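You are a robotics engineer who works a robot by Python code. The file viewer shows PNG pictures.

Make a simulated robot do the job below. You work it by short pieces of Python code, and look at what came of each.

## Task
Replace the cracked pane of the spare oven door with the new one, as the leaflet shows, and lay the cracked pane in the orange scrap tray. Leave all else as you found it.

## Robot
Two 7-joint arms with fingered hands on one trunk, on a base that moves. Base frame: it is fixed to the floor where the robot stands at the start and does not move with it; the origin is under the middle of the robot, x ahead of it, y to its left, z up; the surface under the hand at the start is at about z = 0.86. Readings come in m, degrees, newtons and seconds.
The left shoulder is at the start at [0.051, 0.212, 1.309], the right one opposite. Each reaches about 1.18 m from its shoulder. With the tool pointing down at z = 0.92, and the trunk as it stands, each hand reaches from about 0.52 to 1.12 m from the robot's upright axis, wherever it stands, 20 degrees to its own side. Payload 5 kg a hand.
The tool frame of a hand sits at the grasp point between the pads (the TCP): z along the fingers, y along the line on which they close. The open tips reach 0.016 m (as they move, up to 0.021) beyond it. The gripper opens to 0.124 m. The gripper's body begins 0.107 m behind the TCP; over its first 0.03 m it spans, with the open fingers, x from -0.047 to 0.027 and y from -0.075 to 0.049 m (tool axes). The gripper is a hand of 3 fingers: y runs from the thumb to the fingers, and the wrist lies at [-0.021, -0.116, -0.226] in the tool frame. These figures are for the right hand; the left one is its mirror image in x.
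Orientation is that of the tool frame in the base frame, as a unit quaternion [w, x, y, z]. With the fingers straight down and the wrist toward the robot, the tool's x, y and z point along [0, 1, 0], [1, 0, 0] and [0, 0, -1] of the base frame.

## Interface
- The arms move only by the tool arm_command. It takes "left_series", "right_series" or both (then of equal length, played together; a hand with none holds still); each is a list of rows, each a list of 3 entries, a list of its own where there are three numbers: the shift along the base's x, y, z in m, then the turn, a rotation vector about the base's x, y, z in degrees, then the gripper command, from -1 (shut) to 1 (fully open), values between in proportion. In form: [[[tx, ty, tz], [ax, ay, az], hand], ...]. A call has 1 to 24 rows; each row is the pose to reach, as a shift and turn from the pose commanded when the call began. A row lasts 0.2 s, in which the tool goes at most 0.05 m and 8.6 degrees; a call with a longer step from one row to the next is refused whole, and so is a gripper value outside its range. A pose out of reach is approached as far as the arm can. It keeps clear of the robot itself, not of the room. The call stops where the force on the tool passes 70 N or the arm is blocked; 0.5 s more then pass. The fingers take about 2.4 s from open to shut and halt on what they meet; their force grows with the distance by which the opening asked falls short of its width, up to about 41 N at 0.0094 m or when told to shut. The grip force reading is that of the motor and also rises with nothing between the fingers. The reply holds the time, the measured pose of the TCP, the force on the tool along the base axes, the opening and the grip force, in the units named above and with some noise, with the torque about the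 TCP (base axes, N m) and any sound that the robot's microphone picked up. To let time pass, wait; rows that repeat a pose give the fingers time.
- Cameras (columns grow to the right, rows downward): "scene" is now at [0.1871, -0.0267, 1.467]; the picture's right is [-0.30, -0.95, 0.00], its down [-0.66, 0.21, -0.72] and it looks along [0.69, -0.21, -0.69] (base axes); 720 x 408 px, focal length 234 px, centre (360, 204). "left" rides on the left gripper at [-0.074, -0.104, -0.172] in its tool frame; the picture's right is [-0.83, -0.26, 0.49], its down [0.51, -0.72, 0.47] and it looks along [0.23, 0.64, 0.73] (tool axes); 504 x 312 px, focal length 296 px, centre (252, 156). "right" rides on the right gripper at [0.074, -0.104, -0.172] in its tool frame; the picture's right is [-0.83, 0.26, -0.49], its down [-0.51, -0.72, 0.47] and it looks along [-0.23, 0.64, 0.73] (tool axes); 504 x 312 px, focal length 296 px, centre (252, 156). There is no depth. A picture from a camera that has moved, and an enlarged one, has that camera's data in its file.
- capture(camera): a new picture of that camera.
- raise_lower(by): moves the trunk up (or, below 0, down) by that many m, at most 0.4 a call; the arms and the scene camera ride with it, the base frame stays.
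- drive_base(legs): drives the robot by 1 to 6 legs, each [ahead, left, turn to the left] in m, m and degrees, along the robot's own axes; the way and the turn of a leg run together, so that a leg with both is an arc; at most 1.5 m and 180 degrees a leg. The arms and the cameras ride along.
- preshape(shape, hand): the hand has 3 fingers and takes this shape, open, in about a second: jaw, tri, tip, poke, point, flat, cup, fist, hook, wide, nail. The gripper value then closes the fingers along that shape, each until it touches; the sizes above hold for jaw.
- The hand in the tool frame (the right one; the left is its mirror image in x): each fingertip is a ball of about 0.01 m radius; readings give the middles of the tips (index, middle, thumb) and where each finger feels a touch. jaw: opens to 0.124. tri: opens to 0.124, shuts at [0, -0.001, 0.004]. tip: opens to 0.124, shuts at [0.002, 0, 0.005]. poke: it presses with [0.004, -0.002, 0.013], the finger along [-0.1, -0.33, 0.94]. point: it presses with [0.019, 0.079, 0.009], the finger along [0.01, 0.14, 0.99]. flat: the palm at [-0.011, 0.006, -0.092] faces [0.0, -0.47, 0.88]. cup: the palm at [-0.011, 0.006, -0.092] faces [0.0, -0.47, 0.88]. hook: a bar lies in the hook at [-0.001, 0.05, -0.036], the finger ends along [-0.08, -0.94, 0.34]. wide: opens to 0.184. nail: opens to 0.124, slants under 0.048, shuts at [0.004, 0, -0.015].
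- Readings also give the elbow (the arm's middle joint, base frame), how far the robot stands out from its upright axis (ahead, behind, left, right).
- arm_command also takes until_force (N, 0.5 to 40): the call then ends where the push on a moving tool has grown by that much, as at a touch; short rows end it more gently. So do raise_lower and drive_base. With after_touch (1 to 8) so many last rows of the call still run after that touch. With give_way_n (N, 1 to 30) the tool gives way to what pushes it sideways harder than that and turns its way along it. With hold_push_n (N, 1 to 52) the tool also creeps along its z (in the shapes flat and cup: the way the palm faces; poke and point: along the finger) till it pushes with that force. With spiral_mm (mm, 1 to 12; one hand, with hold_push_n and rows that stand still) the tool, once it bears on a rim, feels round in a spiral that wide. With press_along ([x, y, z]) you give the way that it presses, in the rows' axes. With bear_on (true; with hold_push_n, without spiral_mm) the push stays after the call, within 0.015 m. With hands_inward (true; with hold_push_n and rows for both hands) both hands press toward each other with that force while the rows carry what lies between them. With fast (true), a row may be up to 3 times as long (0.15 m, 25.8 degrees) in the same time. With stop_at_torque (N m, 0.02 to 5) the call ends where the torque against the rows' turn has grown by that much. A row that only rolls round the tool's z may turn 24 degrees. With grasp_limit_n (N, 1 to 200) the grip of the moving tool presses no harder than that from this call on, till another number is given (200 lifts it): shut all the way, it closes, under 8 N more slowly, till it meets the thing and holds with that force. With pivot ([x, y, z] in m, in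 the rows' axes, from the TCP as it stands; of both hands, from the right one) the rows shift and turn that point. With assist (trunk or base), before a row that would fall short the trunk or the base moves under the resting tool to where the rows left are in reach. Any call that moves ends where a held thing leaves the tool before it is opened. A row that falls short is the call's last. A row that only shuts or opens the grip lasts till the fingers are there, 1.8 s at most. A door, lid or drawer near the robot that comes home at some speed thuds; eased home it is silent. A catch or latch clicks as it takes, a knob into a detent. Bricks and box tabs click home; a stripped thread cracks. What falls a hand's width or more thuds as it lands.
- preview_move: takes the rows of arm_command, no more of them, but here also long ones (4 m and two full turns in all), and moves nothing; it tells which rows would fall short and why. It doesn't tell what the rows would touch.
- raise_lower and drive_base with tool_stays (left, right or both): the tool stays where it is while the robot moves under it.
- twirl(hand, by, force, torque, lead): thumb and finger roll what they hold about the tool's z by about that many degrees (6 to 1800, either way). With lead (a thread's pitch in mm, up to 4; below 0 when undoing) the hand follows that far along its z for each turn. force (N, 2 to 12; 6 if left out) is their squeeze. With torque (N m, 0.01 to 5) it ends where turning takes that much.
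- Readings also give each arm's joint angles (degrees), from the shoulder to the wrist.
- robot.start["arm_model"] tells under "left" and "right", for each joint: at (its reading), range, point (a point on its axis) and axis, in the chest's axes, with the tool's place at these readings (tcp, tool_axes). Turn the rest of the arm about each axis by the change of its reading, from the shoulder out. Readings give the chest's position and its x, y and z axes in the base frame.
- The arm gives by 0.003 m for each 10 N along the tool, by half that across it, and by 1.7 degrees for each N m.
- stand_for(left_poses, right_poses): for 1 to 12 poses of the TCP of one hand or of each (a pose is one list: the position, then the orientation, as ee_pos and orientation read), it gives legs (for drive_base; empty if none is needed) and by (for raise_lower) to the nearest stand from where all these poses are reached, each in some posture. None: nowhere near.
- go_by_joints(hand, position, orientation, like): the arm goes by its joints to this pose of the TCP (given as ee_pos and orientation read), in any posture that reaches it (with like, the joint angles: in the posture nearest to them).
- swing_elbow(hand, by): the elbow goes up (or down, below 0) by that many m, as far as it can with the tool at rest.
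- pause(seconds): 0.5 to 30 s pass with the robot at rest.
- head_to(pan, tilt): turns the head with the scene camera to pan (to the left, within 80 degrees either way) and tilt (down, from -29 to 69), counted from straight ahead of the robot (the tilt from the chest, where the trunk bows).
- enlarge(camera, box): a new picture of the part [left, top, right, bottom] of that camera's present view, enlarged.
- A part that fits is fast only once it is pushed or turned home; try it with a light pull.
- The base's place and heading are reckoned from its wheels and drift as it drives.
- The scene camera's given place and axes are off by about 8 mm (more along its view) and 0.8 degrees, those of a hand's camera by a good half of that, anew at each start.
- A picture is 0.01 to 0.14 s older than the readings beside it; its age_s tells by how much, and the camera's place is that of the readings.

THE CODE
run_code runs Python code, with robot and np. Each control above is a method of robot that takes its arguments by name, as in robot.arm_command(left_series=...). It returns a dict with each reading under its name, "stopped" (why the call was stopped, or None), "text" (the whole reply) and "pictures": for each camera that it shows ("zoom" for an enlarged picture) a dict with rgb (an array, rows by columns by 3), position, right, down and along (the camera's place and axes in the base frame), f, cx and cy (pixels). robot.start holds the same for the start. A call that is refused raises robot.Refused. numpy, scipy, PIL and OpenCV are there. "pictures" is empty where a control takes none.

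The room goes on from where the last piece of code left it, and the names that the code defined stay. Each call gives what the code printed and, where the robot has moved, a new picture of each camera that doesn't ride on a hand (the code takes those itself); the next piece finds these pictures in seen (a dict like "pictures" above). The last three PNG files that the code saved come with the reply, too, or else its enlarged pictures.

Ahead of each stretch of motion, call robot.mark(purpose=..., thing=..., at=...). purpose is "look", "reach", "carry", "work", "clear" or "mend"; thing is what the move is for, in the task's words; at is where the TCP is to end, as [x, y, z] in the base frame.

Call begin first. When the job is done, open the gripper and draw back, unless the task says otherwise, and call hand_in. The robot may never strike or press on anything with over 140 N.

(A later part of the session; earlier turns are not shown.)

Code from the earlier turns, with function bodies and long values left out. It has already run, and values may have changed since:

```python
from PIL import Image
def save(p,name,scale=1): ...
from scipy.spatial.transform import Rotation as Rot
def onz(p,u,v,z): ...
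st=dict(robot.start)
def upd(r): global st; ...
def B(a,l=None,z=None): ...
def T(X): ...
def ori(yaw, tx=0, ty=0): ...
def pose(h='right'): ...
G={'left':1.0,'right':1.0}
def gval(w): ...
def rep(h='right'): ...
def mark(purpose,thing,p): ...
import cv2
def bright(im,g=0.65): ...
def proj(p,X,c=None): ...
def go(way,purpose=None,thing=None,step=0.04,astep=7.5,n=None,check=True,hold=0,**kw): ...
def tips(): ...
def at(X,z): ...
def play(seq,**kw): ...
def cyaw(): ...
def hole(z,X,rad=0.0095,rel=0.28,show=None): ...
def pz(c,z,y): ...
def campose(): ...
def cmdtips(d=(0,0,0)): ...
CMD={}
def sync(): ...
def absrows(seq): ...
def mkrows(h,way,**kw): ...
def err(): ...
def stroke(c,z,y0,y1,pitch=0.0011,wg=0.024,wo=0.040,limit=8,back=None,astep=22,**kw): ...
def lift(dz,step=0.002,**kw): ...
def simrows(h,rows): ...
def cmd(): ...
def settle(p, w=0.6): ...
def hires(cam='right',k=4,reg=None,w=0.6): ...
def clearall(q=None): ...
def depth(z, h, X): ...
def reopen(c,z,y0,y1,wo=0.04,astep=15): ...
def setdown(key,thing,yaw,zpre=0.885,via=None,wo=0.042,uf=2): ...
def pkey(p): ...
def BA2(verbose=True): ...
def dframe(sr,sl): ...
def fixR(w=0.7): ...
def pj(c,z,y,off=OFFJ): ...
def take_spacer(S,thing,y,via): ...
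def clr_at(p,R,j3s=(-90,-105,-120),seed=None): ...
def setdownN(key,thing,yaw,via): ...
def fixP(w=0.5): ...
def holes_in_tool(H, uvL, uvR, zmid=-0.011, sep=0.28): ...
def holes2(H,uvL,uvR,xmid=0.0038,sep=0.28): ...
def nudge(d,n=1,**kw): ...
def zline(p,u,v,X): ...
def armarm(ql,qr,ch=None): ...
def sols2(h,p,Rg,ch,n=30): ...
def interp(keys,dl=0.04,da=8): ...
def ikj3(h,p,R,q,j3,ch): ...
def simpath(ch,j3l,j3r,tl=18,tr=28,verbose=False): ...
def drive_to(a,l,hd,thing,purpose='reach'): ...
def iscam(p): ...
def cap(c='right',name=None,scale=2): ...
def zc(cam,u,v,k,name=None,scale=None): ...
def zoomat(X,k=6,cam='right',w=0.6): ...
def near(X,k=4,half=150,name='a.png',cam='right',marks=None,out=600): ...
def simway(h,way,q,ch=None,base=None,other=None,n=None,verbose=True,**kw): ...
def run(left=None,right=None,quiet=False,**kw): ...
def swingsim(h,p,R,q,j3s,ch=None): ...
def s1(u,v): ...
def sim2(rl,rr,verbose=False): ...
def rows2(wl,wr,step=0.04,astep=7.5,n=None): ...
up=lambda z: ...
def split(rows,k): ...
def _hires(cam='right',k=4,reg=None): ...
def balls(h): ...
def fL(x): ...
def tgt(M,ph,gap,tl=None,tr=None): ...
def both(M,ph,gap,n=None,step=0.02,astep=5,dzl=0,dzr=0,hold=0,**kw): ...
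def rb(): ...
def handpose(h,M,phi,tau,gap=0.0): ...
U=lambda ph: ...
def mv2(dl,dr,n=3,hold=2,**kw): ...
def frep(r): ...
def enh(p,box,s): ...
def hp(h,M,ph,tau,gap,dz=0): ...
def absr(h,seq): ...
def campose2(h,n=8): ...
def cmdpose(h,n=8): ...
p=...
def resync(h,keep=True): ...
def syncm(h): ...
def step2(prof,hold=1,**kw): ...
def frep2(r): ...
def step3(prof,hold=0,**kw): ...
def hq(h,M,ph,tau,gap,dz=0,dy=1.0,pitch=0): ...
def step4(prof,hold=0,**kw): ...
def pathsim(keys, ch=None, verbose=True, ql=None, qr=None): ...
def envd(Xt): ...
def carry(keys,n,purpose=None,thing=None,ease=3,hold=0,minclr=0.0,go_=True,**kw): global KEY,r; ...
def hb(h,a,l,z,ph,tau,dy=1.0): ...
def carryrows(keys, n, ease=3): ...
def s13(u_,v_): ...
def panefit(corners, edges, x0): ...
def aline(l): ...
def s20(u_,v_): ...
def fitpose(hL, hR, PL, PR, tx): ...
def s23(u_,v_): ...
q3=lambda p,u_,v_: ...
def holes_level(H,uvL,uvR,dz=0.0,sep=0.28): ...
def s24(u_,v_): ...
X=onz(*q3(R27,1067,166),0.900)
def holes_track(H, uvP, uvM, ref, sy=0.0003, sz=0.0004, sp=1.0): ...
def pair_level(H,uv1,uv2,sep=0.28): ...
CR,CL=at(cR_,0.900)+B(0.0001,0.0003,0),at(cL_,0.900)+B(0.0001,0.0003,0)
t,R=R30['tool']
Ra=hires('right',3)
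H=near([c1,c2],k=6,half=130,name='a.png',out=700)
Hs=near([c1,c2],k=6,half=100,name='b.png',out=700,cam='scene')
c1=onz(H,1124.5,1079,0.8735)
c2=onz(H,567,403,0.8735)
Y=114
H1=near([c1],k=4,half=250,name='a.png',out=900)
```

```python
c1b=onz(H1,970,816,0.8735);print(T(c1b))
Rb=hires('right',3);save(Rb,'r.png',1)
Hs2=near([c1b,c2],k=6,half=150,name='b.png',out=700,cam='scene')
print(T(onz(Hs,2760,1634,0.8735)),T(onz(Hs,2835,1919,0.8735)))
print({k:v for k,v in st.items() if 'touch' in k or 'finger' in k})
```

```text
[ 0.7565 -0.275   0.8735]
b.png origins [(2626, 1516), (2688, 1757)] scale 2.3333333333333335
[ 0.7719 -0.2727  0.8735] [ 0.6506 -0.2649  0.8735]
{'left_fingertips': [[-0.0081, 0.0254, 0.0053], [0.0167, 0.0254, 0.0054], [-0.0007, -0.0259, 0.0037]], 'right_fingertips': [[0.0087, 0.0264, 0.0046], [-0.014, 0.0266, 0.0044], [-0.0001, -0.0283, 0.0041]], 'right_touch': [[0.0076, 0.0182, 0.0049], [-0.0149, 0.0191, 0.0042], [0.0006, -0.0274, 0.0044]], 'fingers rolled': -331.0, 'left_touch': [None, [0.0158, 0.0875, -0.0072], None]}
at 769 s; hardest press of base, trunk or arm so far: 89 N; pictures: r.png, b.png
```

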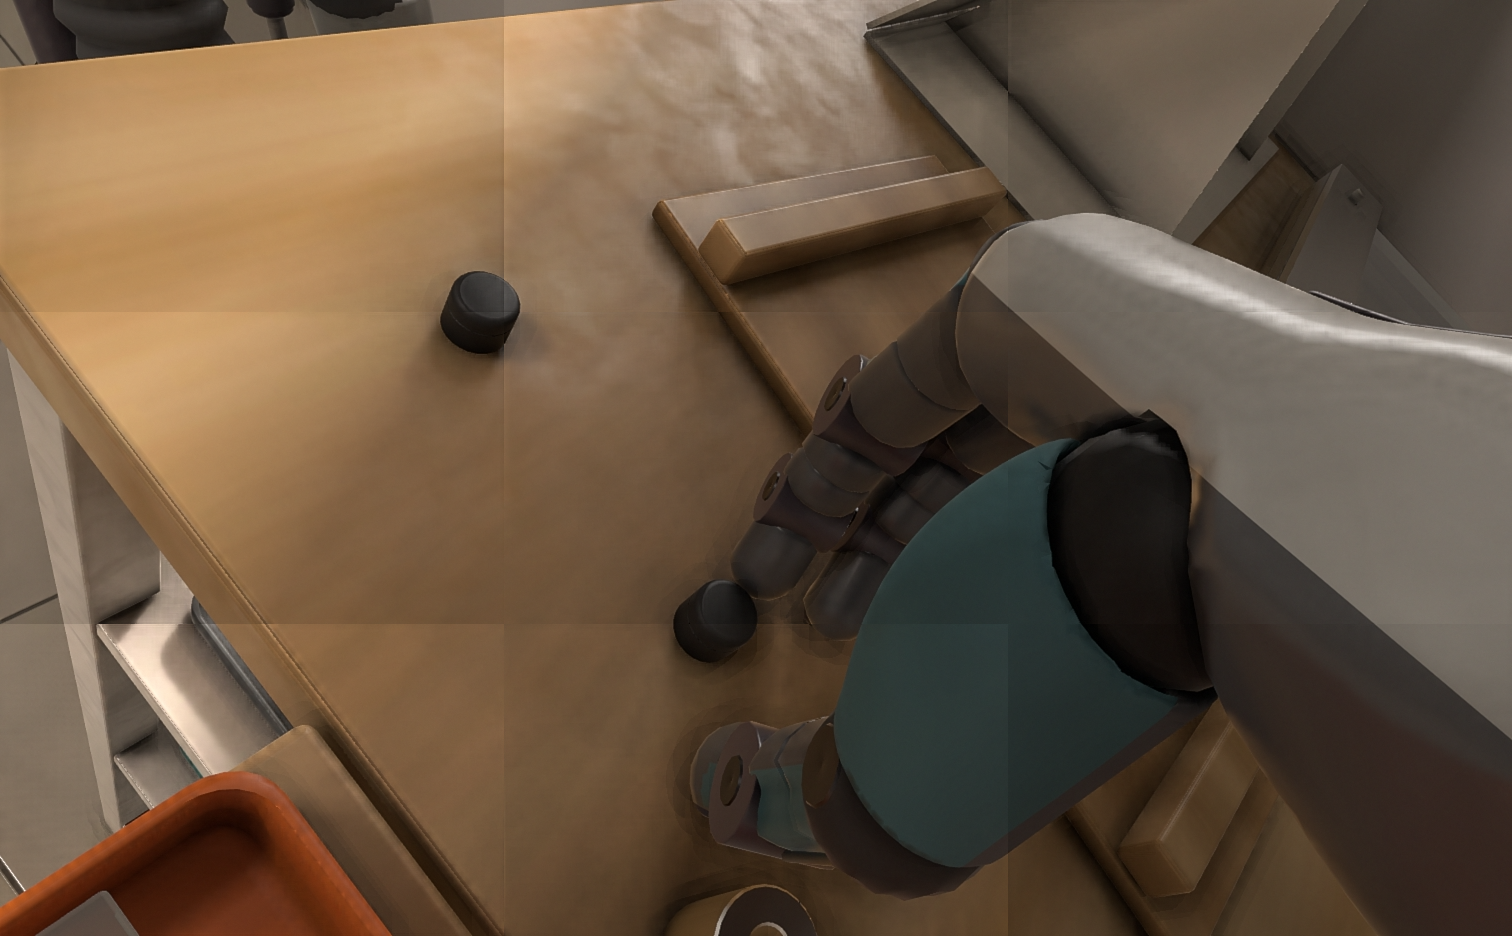

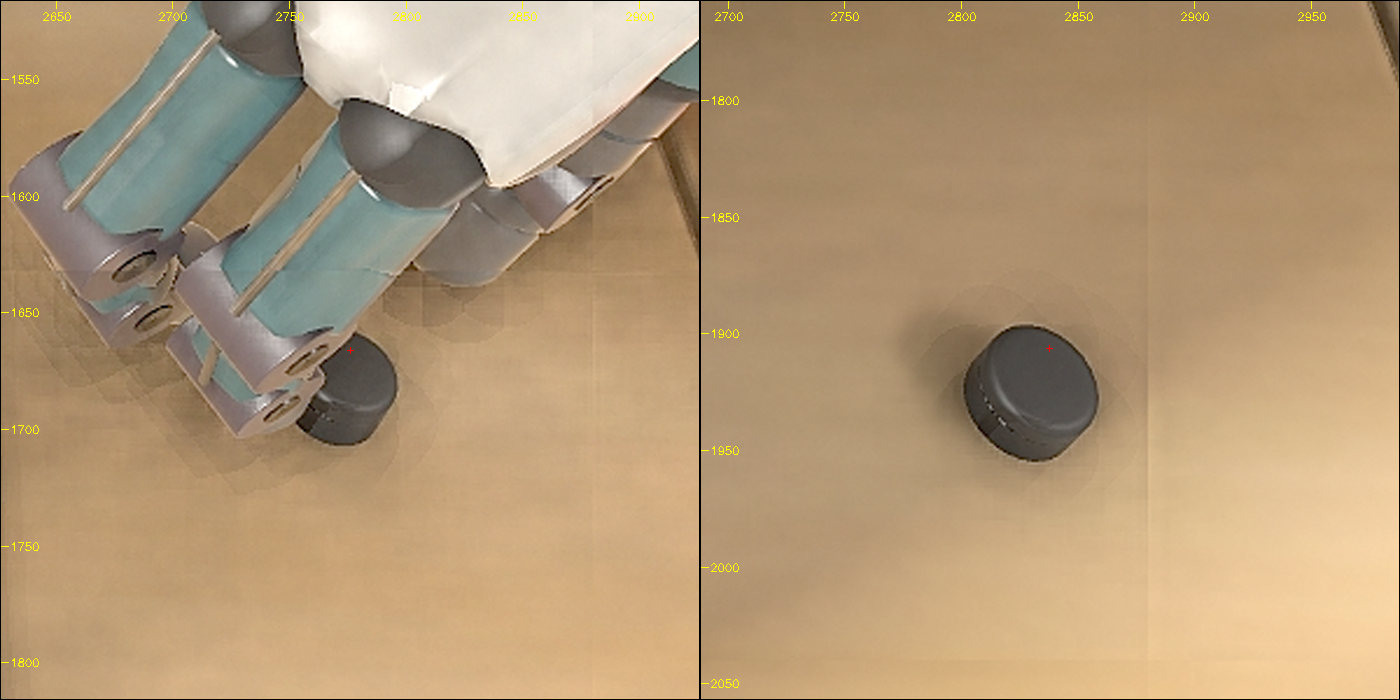

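```python
tgt=c1b+B(-0.002,0.001,0)
r=go([(pj(tgt,0.8775,Y),ori(Y),gval(0.034))],'mend','push cap',n=2)
H2=near([c1b],k=4,half=250,name='a.png',out=900)
print(st['clock'],H2.get('age_s'))
```

```text
right t 769.5 T [ 0.7513 -0.2767  0.8788] yaw 113.8 z [-0.002  0.001 -1.   ] F [0.3 0.5 0.8] M [ 0.   -0.02  0.02] w 0.0341 gf 0.1 q [92.7, 91.5, -100.9, 122.4, 115.0, -53.7, -82.3] clr (0.091, 'hand', 'table') stop None
a.png origins [(802, 650)] scale 1.8
769.5 0.054
at 770 s; hardest press of base, trunk or arm so far: 89 N; pictures: scene, a.png
```

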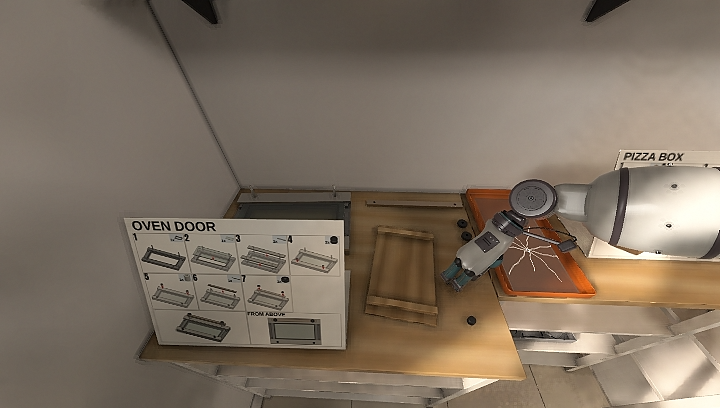

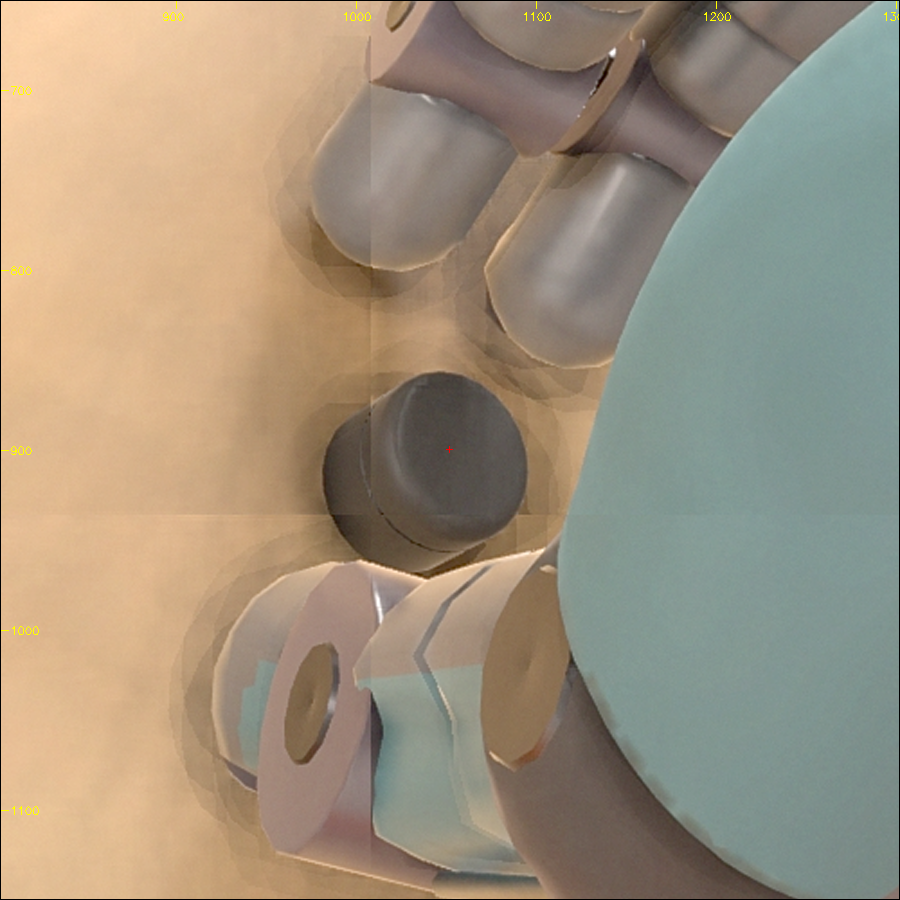

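```python
c1c=onz(H2,1053,903,0.8735);print(T(c1c))
tgt=c1c+B(-0.0005,0,0)
mark('reach','push cap',pj(tgt,0.877,Y))
r=play([(pj(tgt,0.877,Y),ori(Y),gval(0.020)),(pj(tgt,0.877,Y),ori(Y),-1),(pj(tgt,0.877,Y),ori(Y),-1),(pj(tgt,0.877,Y),ori(Y),-1)],grasp_limit_n=14)
print(r.get('right_touch'),r['right_fingertips'])
H3=near([c1c],k=4,half=200,name='a.png',out=900)
```

```text
[ 0.757  -0.2753  0.8735]
right t 771.8 T [ 0.7532 -0.2788  0.8774] yaw 113.8 z [-0.004  0.001 -1.   ] F [-1.1  0.2  0.7] M [-0.03 -0.02  0.  ] w 0.0081 gf 10.9 q [92.7, 91.3, -100.8, 122.0, 115.3, -53.9, -82.6] clr (0.09, 'hand', 'table') stop None
  extra {'right_mean force': [-0.18, 0.09, 0.46], 'right_touch': [[0.0018, 0.0025, 0.0043], [-0.0113, 0.0109, 0.0052], [-0.0021, -0.0048, 0.0027]]}
[[0.0018, 0.0025, 0.0043], [-0.0113, 0.0109, 0.0052], [-0.0021, -0.0048, 0.0027]] [[0.0084, 0.0039, 0.002], [-0.0153, 0.0169, 0.0047], [0.0016, -0.0125, 0.0021]]
a.png origins [(851, 689)] scale 2.25
at 772 s; hardest press of base, trunk or arm so far: 89 N; pictures: scene, a.png
```

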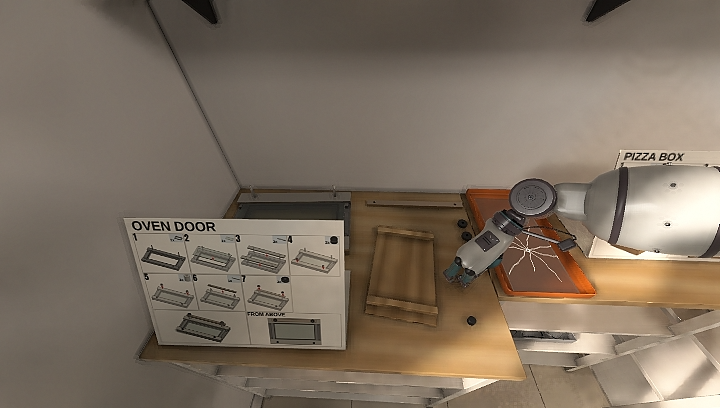

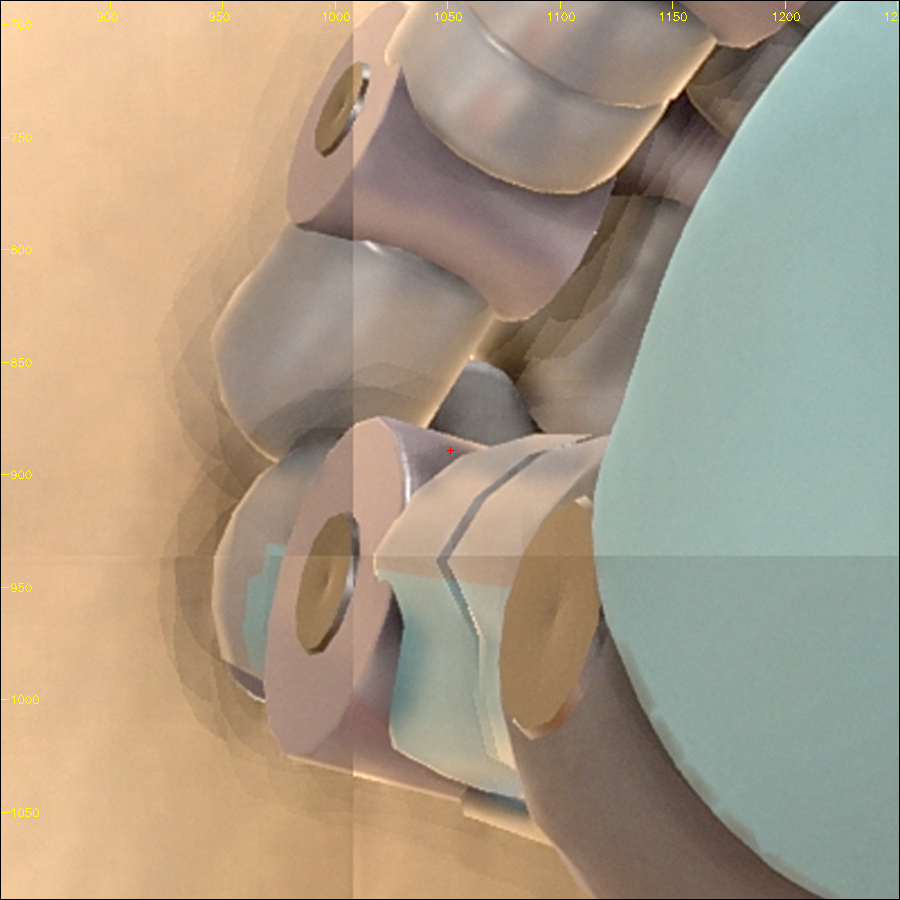

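```python
def circ(P):
    P=np.array(P)[:,:2];A=2*(P[1:]-P[0]);b=(P[1:]**2).sum(1)-(P[0]**2).sum();c=np.linalg.solve(A,b);return c,np.linalg.norm(P[0]-c)
print(circ(st['right_touch']))
oc=np.array([*circ(st['right_touch'])[0],0])
p0=cmd()
r=go([(p0+up(0.012),None,None),(p0+B(0.02,0.01,0.06),None,None)],'carry','push cap',step=0.02)
print(r['right_fingertips'],circ(r['right_touch']))
p,R=CMD['right'];X=p+R@np.array([oc[0],oc[1],0.011])
Hs3=near([X],k=6,half=110,name='b.png',out=800,cam='scene')
H4=near([X],k=4,half=200,name='a.png',out=800)
```

```text
(array([-0.0073,  0.0027]), np.float64(0.009127325247632134))
right t 773.3 T [ 0.7731 -0.2692  0.9367] yaw 113.8 z [-0.004  0.001 -1.   ] F [ 0.1 -0.3  1. ] M [ 0.01 -0.01  0.01] w 0.0055 gf 14.2 q [95.5, 91.7, -95.2, 122.6, 117.5, -60.2, -78.4] clr (0.149, 'hand', 'table') stop None
  extra {'right_touch': [None, [-0.0116, 0.0096, 0.0071], [-0.0026, -0.0052, 0.0031]]}
Traceback (most recent call last):
  File "code201", line 7, in <module>
    print(r['right_fingertips'],circ(r['right_touch']))
                                ~~~~^^^^^^^^^^^^^^^^^^
  File "code201", line 2, in circ
    P=np.array(P)[:,:2];A=2*(P[1:]-P[0]);b=(P[1:]**2).sum(1)-(P[0]**2).sum();c=np.linalg.solve(A,b);return c,np.linalg.norm(P[0]-c)
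      ~~~~~~~~^^^
ValueError: setting an array element with a sequence. The requested array has an inhomogeneous shape after 1 dimensions. The detected shape was (3,) + inhomogeneous part.
at 773 s; hardest press of base, trunk or arm so far: 89 N; pictures: scene
```

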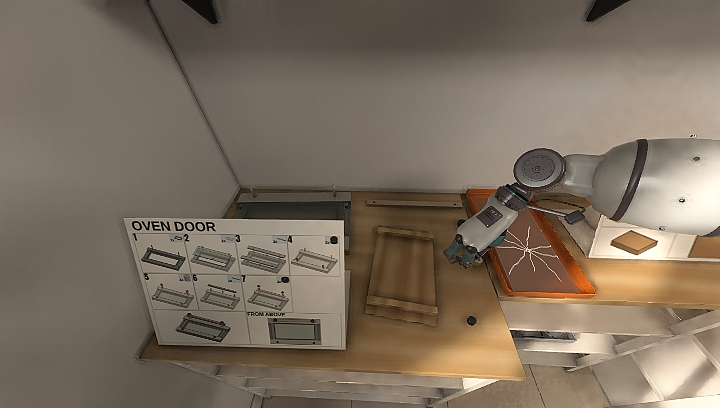

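```python
print(r['right_fingertips'])
p,R=CMD['right'];X=p+R@np.array([oc[0],oc[1],0.011])
Hs3=near([X],k=6,half=110,name='b.png',out=800,cam='scene')
H4=near([X],k=4,half=200,name='a.png',out=800)
```

```text
[[0.009, 0.0036, 0.0033], [-0.0163, 0.0161, 0.0047], [0.0017, -0.0119, 0.0027]]
b.png origins [(2657, 1448)] scale 3.6363636363636362
a.png origins [(846, 699)] scale 2.0
at 773 s; hardest press of base, trunk or arm so far: 89 N; pictures: b.png, a.png
```

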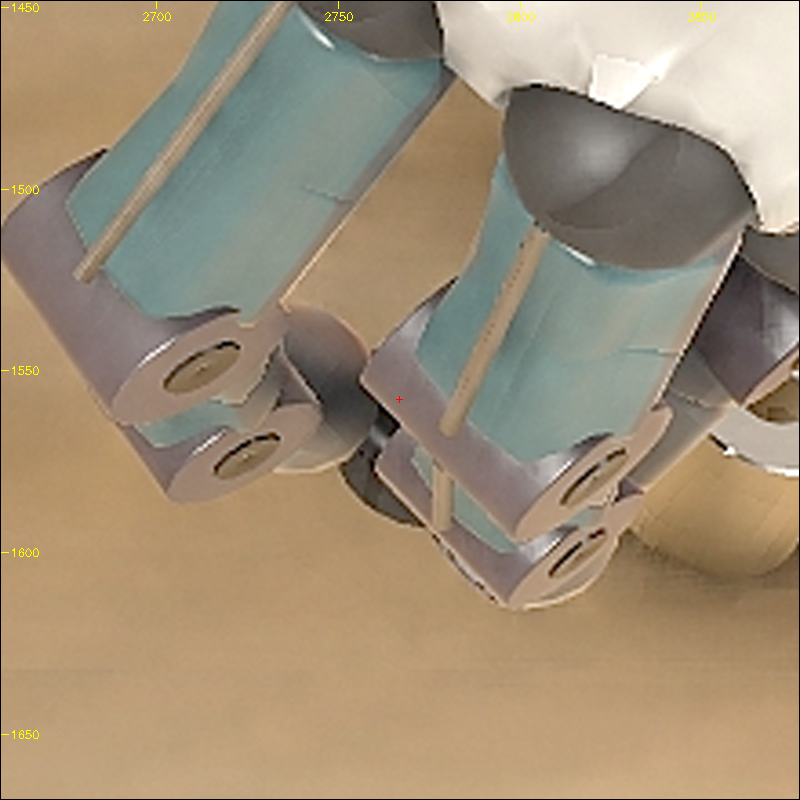

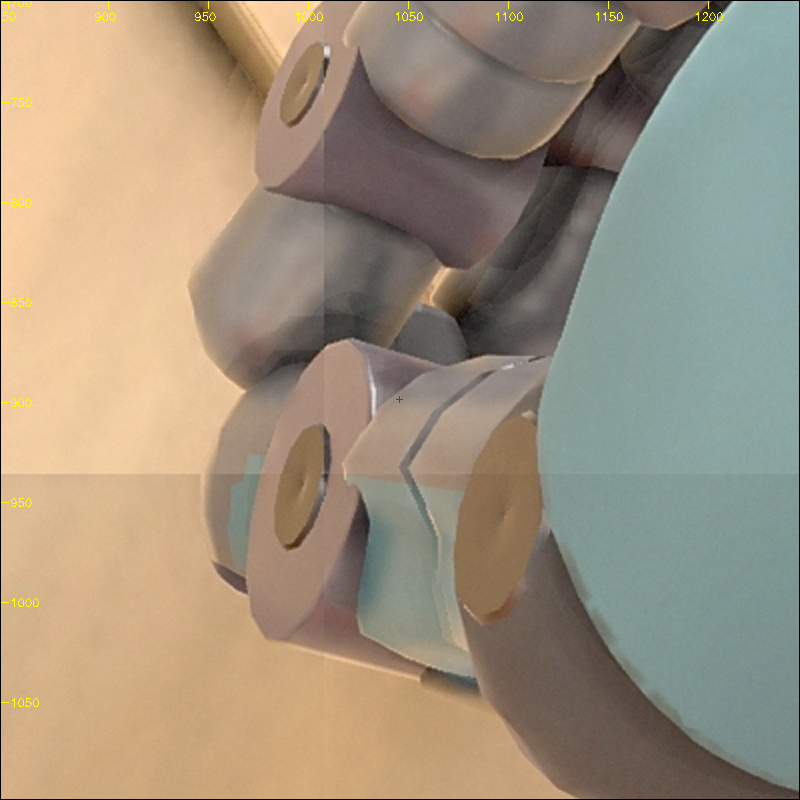

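```python
def cyl(c,ax,rad,h,n=36):
    ax=np.array(ax)/np.linalg.norm(ax);u=np.cross(ax,[1,0.1,0]);u/=np.linalg.norm(u);v=np.cross(ax,u)
    t=np.linspace(0,2*np.pi,n);ring=rad*(np.outer(np.cos(t),u)+np.outer(np.sin(t),v))
    return [c+ring,c+ax*h+ring]
def overlay(P,curves,cen,half,name,out=900,shift=np.zeros(3),cols=None):
    u,v=cen;u0,v0=int(u)-half,int(v)-half;s=out/(2*half)
    im=cv2.resize(bright(np.array(Image.fromarray(P['rgb']).crop((u0,v0,u0+2*half,v0+2*half)))),(out,out),interpolation=cv2.INTER_CUBIC)
    for i,cv in enumerate(curves):
        for X in cv:
            q=(proj(P,X+shift)-[u0,v0])*s;cv2.circle(im,(int(q[0]),int(q[1])),1,(cols or [(255,0,0),(0,255,0),(0,0,255),(255,255,0)])[i%4],-1)
    if name: Image.fromarray(im).save(name)
    return im
p,R=CMD['right']
top=p+R@np.array([-0.0075,0.0025,0.0035])
cv_=cyl(top,R[:,2],0.009,0.0135)
sh=onz(Hs,2760,1634,0.8735)-onz(H,1124.5,1079,0.8735)
im1=overlay(Hs3,cv_,proj(Hs3,X+sh),60,None,700,sh);im2=overlay(H4,cv_,proj(H4,X),100,None,700)
p3=pj(c1c+B(-0.0005,0,0),0.877,Y)
im3=overlay(H3,cyl(p3+R@np.array([-0.0073,0.0027,0.0035]),R[:,2],0.009,0.0135),proj(H4,X),100,None,700)
Image.fromarray(np.hstack([im1,im2,im3])).save('a.png')
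```

```text
at 773 s; hardest press of base, trunk or arm so far: 89 N; pictures: none, as the robot has not moved
```

View a.png

```text
The path a.png is not an absolute path, it should start with `/`. Maybe you meant /a.png?
```

```python
import os;print(os.getcwd())
Image.fromarray(np.hstack([im1,im2,im3])).save('ov.png')
print(os.listdir('.')[:5])
```

```text
/workdir/runs/start0
['now.json', '.link', 'r.png', '.new', 'a.png']
at 773 s; hardest press of base, trunk or arm so far: 89 N; pictures: none, as the robot has not moved
```

View /workdir/runs/start0/ov.png

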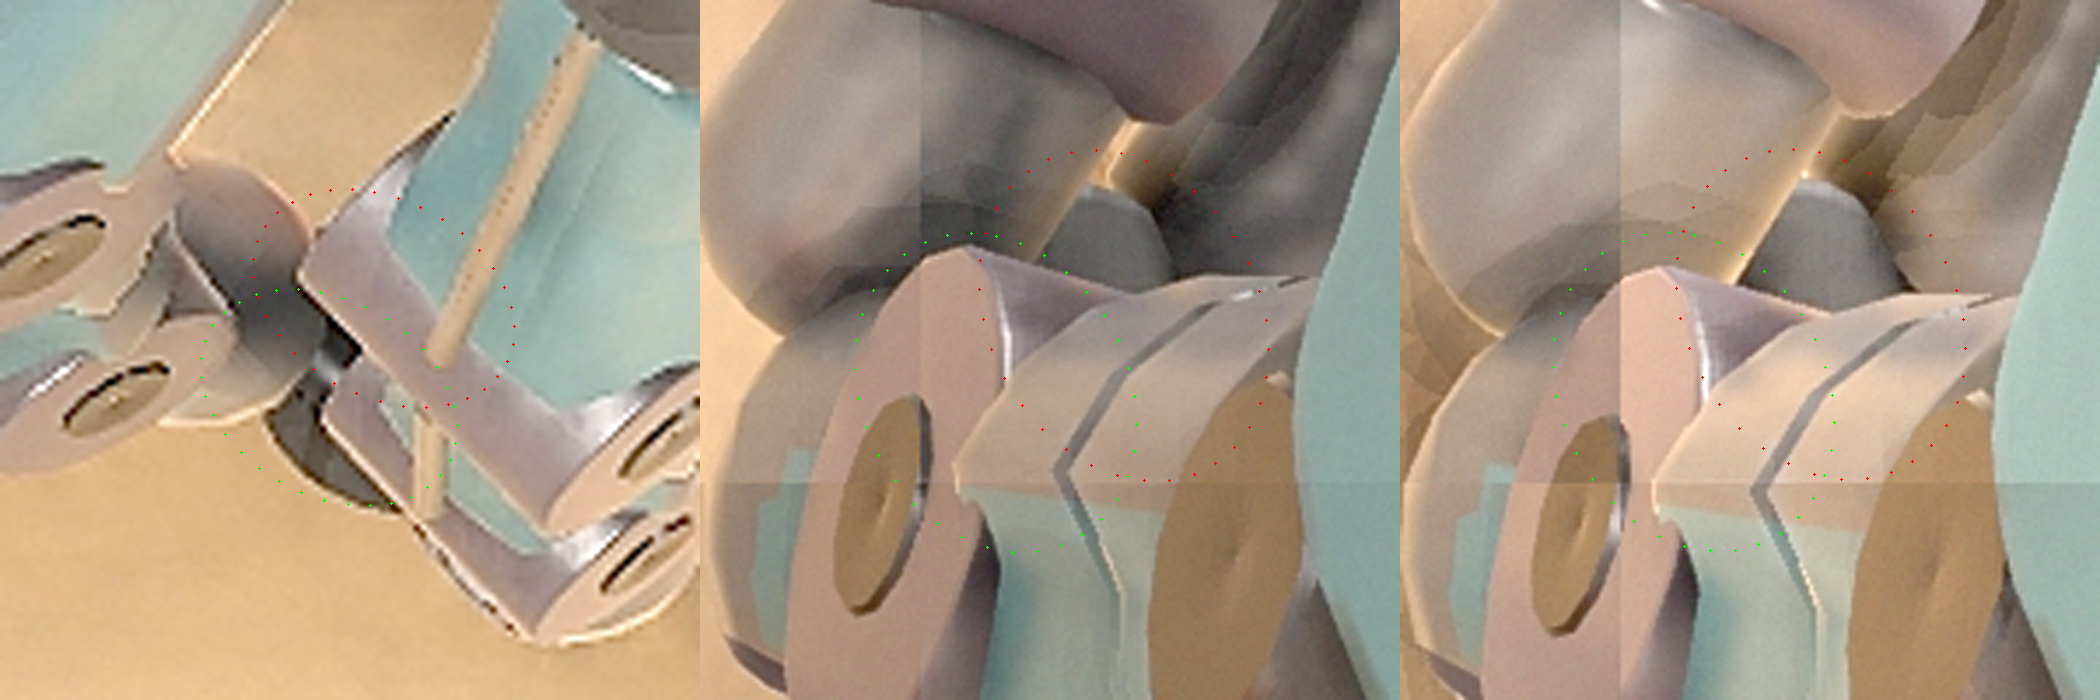

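```python
def tiltR(ax):
    ax=np.array(ax,float);ax/=np.linalg.norm(ax);v=np.cross(ax,[0,0,1]);return Rot.from_rotvec(v/np.linalg.norm(v)*np.arccos(ax[2])).as_matrix()
axc=np.array([0.125,-0.205,0.97]);hb=np.array([-0.0055,-0.001,0.018])
Rc=ori(112)@tiltR(axc);print(T(Rc@axc),T(Rc[:,2]))
def pc(P): return P-Rc@hb
way=[(pc(B(0.85,-0.10,0.928)),Rc,None),(pc(at(CR,0.925)),Rc,None)]
print(simrows('right',mkrows('right',way+[(pc(at(CR,0.892)),Rc,None)])))
r=go(way,'carry','push cap',step=0.035)
print(r['right_fingertips'])
H5=near([CR],k=5,half=250,name='a.png',out=900)
```

```text
[-0.     -0.     -0.9993] [ 0.0391  0.2371 -0.9707]
(((0.091, 'hand', 'leaf'), 29, np.float64(0.0)), 22, np.float64(0.0), array([ 96.,  55., -97., 110., 113., -36., -61.]))
right t 776.2 T [0.8519 0.0766 0.9424] yaw 112.93 z [ 0.037  0.237 -0.971] F [-0.  -0.4 -0.5] M [ 0.01  0.01 -0.02] w 0.0018 gf 13.4 q [102.4, 54.8, -102.0, 111.6, 117.0, -35.3, -61.1] clr (0.094, 'hand', 'leaf') stop None
  extra {'right_touch': [None, [-0.011, 0.0095, 0.015], [-0.0018, -0.0039, 0.0054]]}
[[0.0077, 0.0012, 0.0027], [-0.0158, 0.0134, 0.004], [-0.0008, -0.0096, 0.0029]]
a.png origins [(929, 975)] scale 1.8
at 776 s; hardest press of base, trunk or arm so far: 89 N; pictures: scene, a.png
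```

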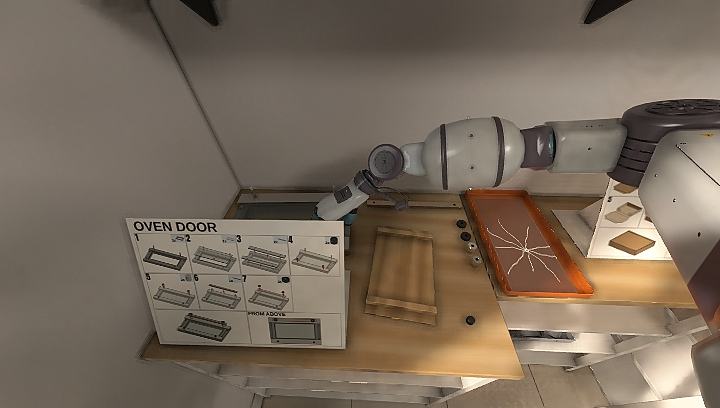

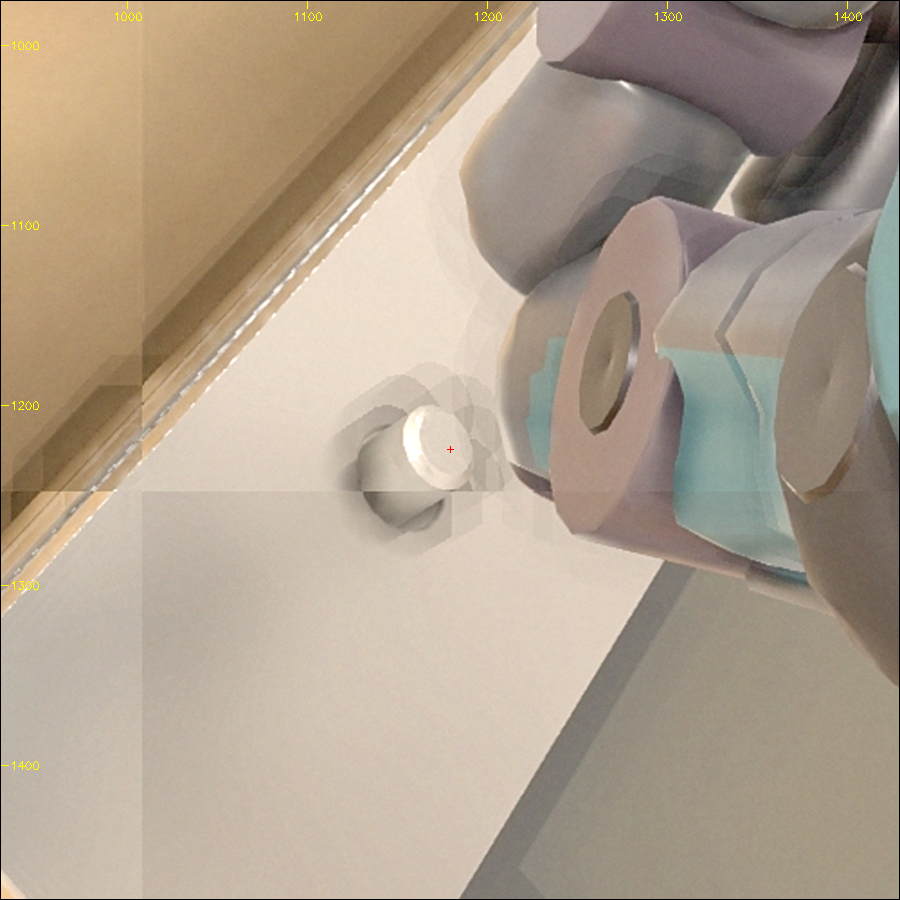

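```python
pinR=onz(H5,1173.5,1224,0.900);print(T(pinR),err())
P=(pinR*2+CR)/3
zs=[0.920,0.915,0.910,0.907]+list(np.arange(0.9055,0.8955,-0.0015))
mark('carry','push cap',pc(at(P,0.896)))
r=play([(pc(at(P,z)),Rc,-1) for z in zs],until_force=2.5)
p,R=pose();print(T(p+R@hb),r['right_fingertips'])
H6=near([P],k=5,half=250,name='a.png',out=900)
```

```text
[0.8571 0.0814 0.9   ] ('read', array([ 0.1, -0.3,  0.4]), array([-0.  ,  0.1 ,  0.19]), 'cam', array([ 1.1, -1.3, -0.6]), array([-0.19, -0.07,  0.13]))
right t 778.3 T [0.8503 0.0757 0.9218] yaw 112.94 z [ 0.036  0.239 -0.97 ] F [ 0.1 -0.5  1. ] M [ 0.06 -0.06  0.02] w 0.0003 gf 14.2 q [100.1, 54.5, -101.6, 110.8, 116.3, -34.4, -62.4] clr (0.103, 'hand', 'leaf') stop stopped in row 8 (right hand): the force on the tool changed by as much as was asked; the commanded pose now lies on the row's line, as far along as the tool got
  extra {'right_touch': [None, [-0.0116, 0.0097, 0.0156], None], 'stopped in row 8 (right hand)': "the force on the tool changed by as much as was asked; the commanded pose now lies on the row's line, as far along as the tool got"}
[0.8564 0.0811 0.9048] [[0.0093, 0.0009, 0.0024], [-0.0163, 0.0134, 0.0052], [-0.0001, -0.0092, 0.0028]]
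a.png origins [(1009, 926)] scale 1.8
at 778 s; hardest press of base, trunk or arm so far: 89 N; pictures: scene, a.png
```

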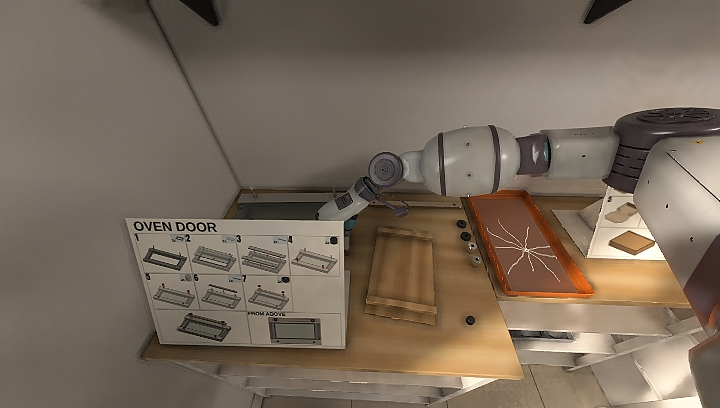

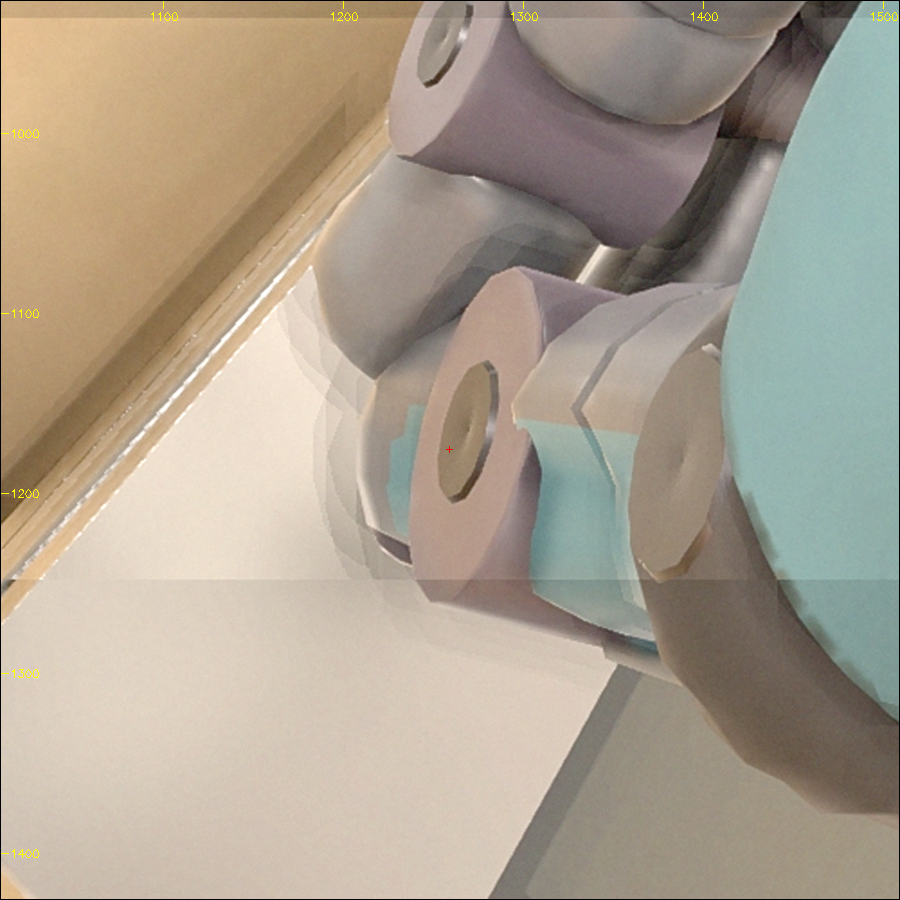

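```python
mark('work','push cap',pc(at(P,0.895)))
p_before=pose()[0]
r=run(right=[[[0.,0.,0.],[0.,0.,0.],-1]]*3,hold_push_n=4,spiral_mm=4,press_along=[0,0,-1])
print(r['text'][:1500])
p,R=pose();print(T(p+R@hb),T(p-p_before),r['right_fingertips'])
H6=near([P],k=5,half=250,name='a.png',out=900)
```

```text
right t 795.4 T [0.8517 0.0807 0.9204] yaw 113.12 z [ 0.045  0.259 -0.965] F [0.6 0.4 0.9] M [-0.01 -0.01 -0.02] w 0.0003 gf 5.3 q [96.7, 54.6, -98.0, 110.5, 115.0, -34.8, -62.7] clr (0.105, 'hand', 'leaf') stop None
  extra {'right_mean force': [0.05, 0.35, 2.5], 'right_touch': [None, [-0.0154, 0.0019, 0.0112], None], 'the right tool went since the first touch': [0.0012, 0.0044, -0.002]}
clock: 795.4
left_ee_pos: [0.4764, 0.2049, 0.6809]
left_orientation: [0.001, 0.648, 0.761, 0.0]
left_force: [-0.9, -0.2, -0.3]
left_mean force: [0.02, 0.03, 0.02]
left_wrist_torque: [-0.07, 0.01, 0.01]
left_grip_width: 0.0285
left_gripper_force: 0.0
left_shape: jaw
left_fingertips: [[-0.0081, 0.0254, 0.0053], [0.0167, 0.0254, 0.0054], [-0.0007, -0.0259, 0.0037]]
left_joint angles: [-29.3, 25.6, -4.8, 134.9, -4.1, -48.3, 28.5]
left_elbow: [-0.0672, 0.2912, 0.9986]
right_ee_pos: [0.8537, -0.055, 0.9204]
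right_orientation: [0.057, -0.113, 0.985, 0.12]
right_force: [0.7, 0.3, 0.9]
right_mean force: [0.05, 0.35, 2.5]
right_wrist_torque: [-0.01, -0.01, -0.02]
right_grip_width: 0.0003
right_gripper_force: 5.3
right_shape: jaw
right_fingertips: [[0.0089, 0.0027, 0.0052], [-0.0148, 0.0086, 0.0049], [-0.0009, -0.0083, 0.003]]
right_touch: [-, [-0.0154, 0.0019, 0.0112], -]
right_joint angles: [96.7, 54.6, -98.0, 110.5, 115.0, -34.8, -62.7]
right_elbow: [0.6871, -0.5956, 1.2347]
right joints allow a turn about the tool's z of: [20.0, -160.0]
the right tool went since the first touch: [0.0012, 0.0044, -0.002]
trunk travel left (down, up): [-0.497, 0.066]
robot x, y, heading: [0.2558, -0.0833, 9.3]
stands out: [0.67, 0.345, 0.499, 0.665]
chest position: [0.2842, -0.0753, 1.316]
chest axes: [[0.9273, 0.153, -0.3415], [-0.1628, 0.9867, 0.0], [0.3369, 0.0556, 0.9399]]
head pan, tilt: [-18.0, 45.0]
hardest press of base, trunk or arm so far: 89 N
stops so far: 1
[0.8579 0.0865 0.9036] [ 0.0013  0.005  -0.0014] [[0.0089, 0.0027, 0.0052], [-0.0148, 0.0086, 0.0049], [-0.0009, -0.0083, 0.003]]
a.png origins [(993, 932)] scale 1.8
at 795 s; hardest press of base, trunk or arm so far: 89 N; pictures: scene, a.png
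```

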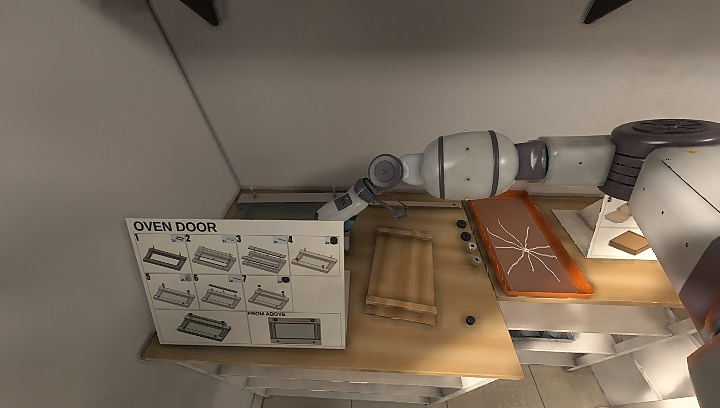

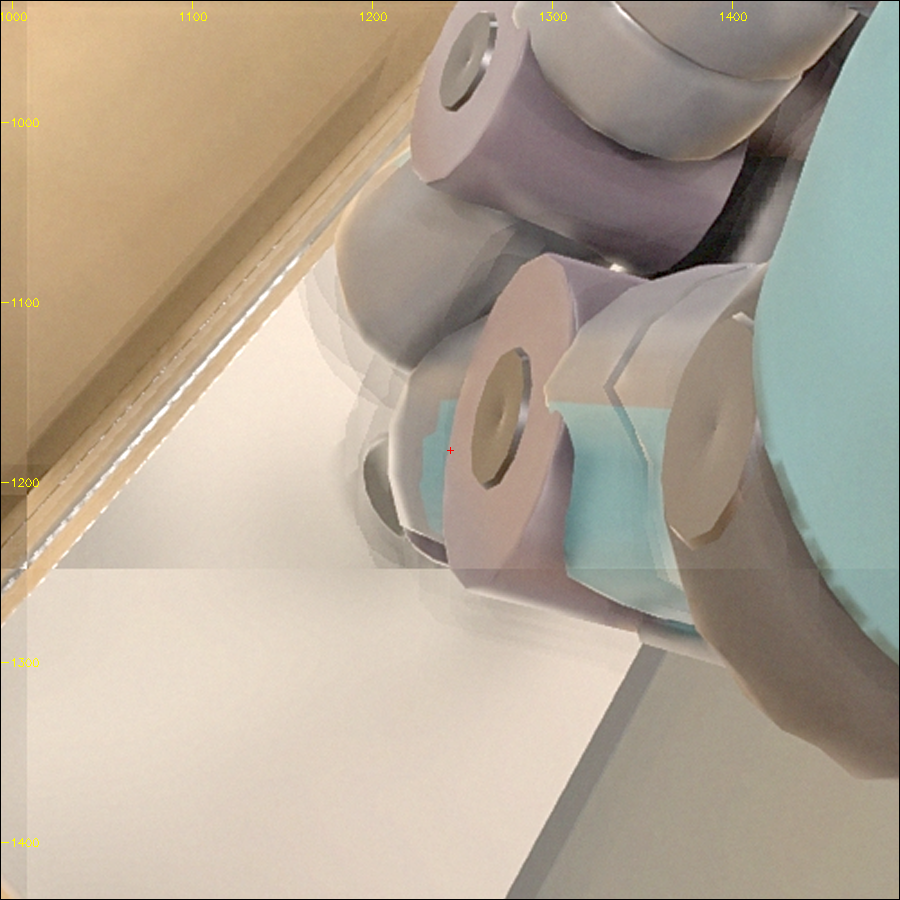

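```python
p0=cmd()
mark('mend','push cap',p0+up(0.025))
r=play([(p0+up(0.002),CMD['right'][1],gval(0.004)),(p0+up(0.008),CMD['right'][1],gval(0.018)),(p0+up(0.018),CMD['right'][1],gval(0.03)),(p0+up(0.025),CMD['right'][1],gval(0.034))])
H7=near([P],k=5,half=300,name='a.png',out=1000)
```

```text
right t 796.7 T [0.8521 0.0796 0.9448] yaw 113.12 z [ 0.045  0.259 -0.965] F [ 0.7  0.  -0.8] M [-0.    0.03 -0.02] w 0.023 gf 0.0 q [98.2, 55.4, -96.8, 111.8, 114.9, -36.4, -60.6] clr (0.093, 'hand', 'leaf') stop None
a.png origins [(848, 946)] scale 1.6666666666666667
at 797 s; hardest press of base, trunk or arm so far: 89 N; pictures: scene, a.png
```

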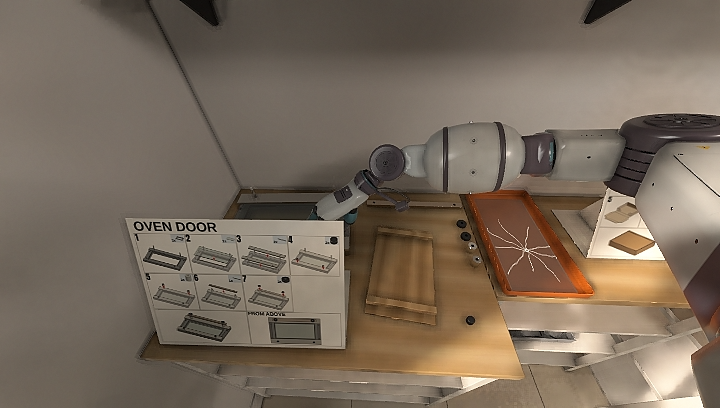

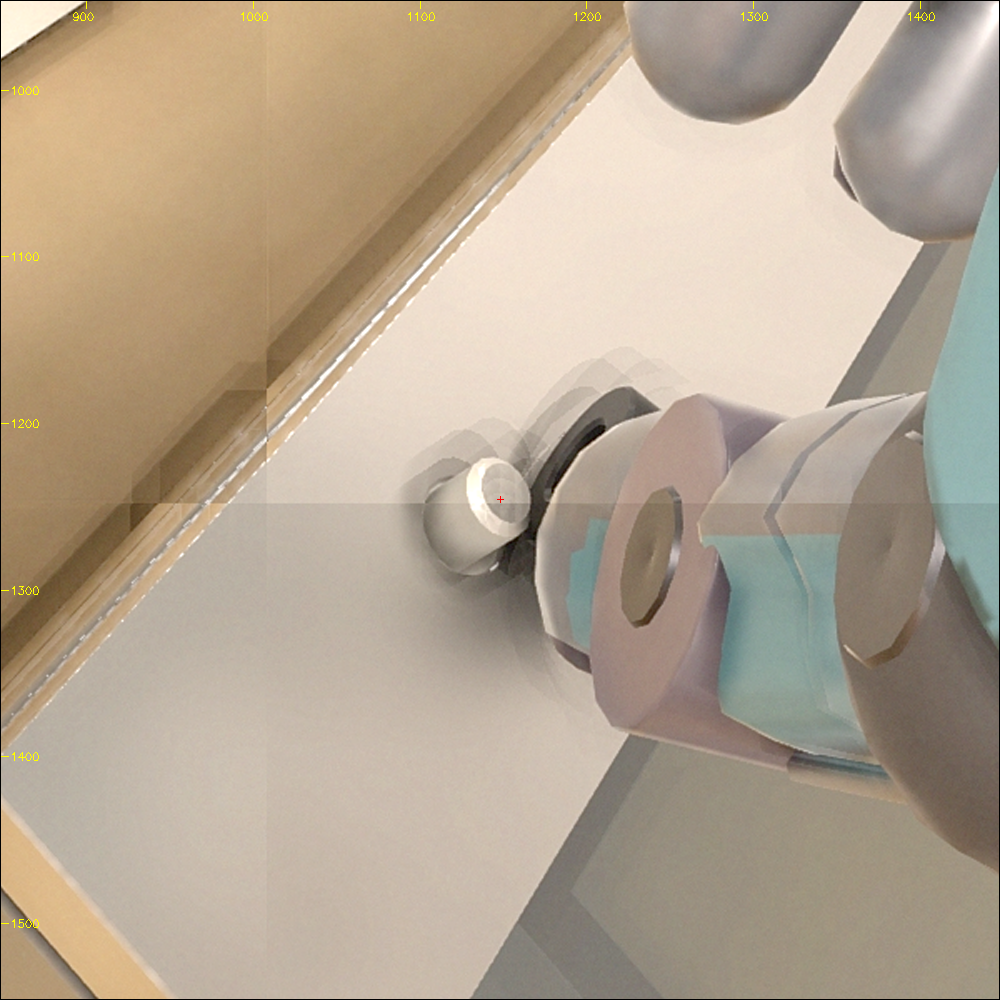

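```python
mark('mend','push cap',cmd())
r=robot.preshape(shape='nail',hand='right');upd(r);G['right']=1.0
rep();print(r['right_fingertips'])
resync('right')
H8=near([P+B(0.008,0,0)],k=6,half=200,name='a.png',out=1000)
Rc8=hires('right',2);save(Rc8,'r.png',1)
```

```text
right t 797.7 T [0.8521 0.0798 0.9449] yaw 113.13 z [ 0.044  0.261 -0.964] F [-0.4  0.2 -0.6] M [ 0.02  0.02 -0.02] w 0.1158 gf 0.0 q [98.2, 55.4, -96.8, 111.8, 114.9, -36.4, -60.7] clr (0.093, 'hand', 'leaf') stop None
[[0.0011, 0.068, 0.0044], [-0.0132, -0.0032, -0.051], [0.0009, -0.0711, 0.0028]]
a.png origins [(1203, 1335)] scale 2.5
at 798 s; hardest press of base, trunk or arm so far: 89 N; pictures: scene, a.png, r.png
```

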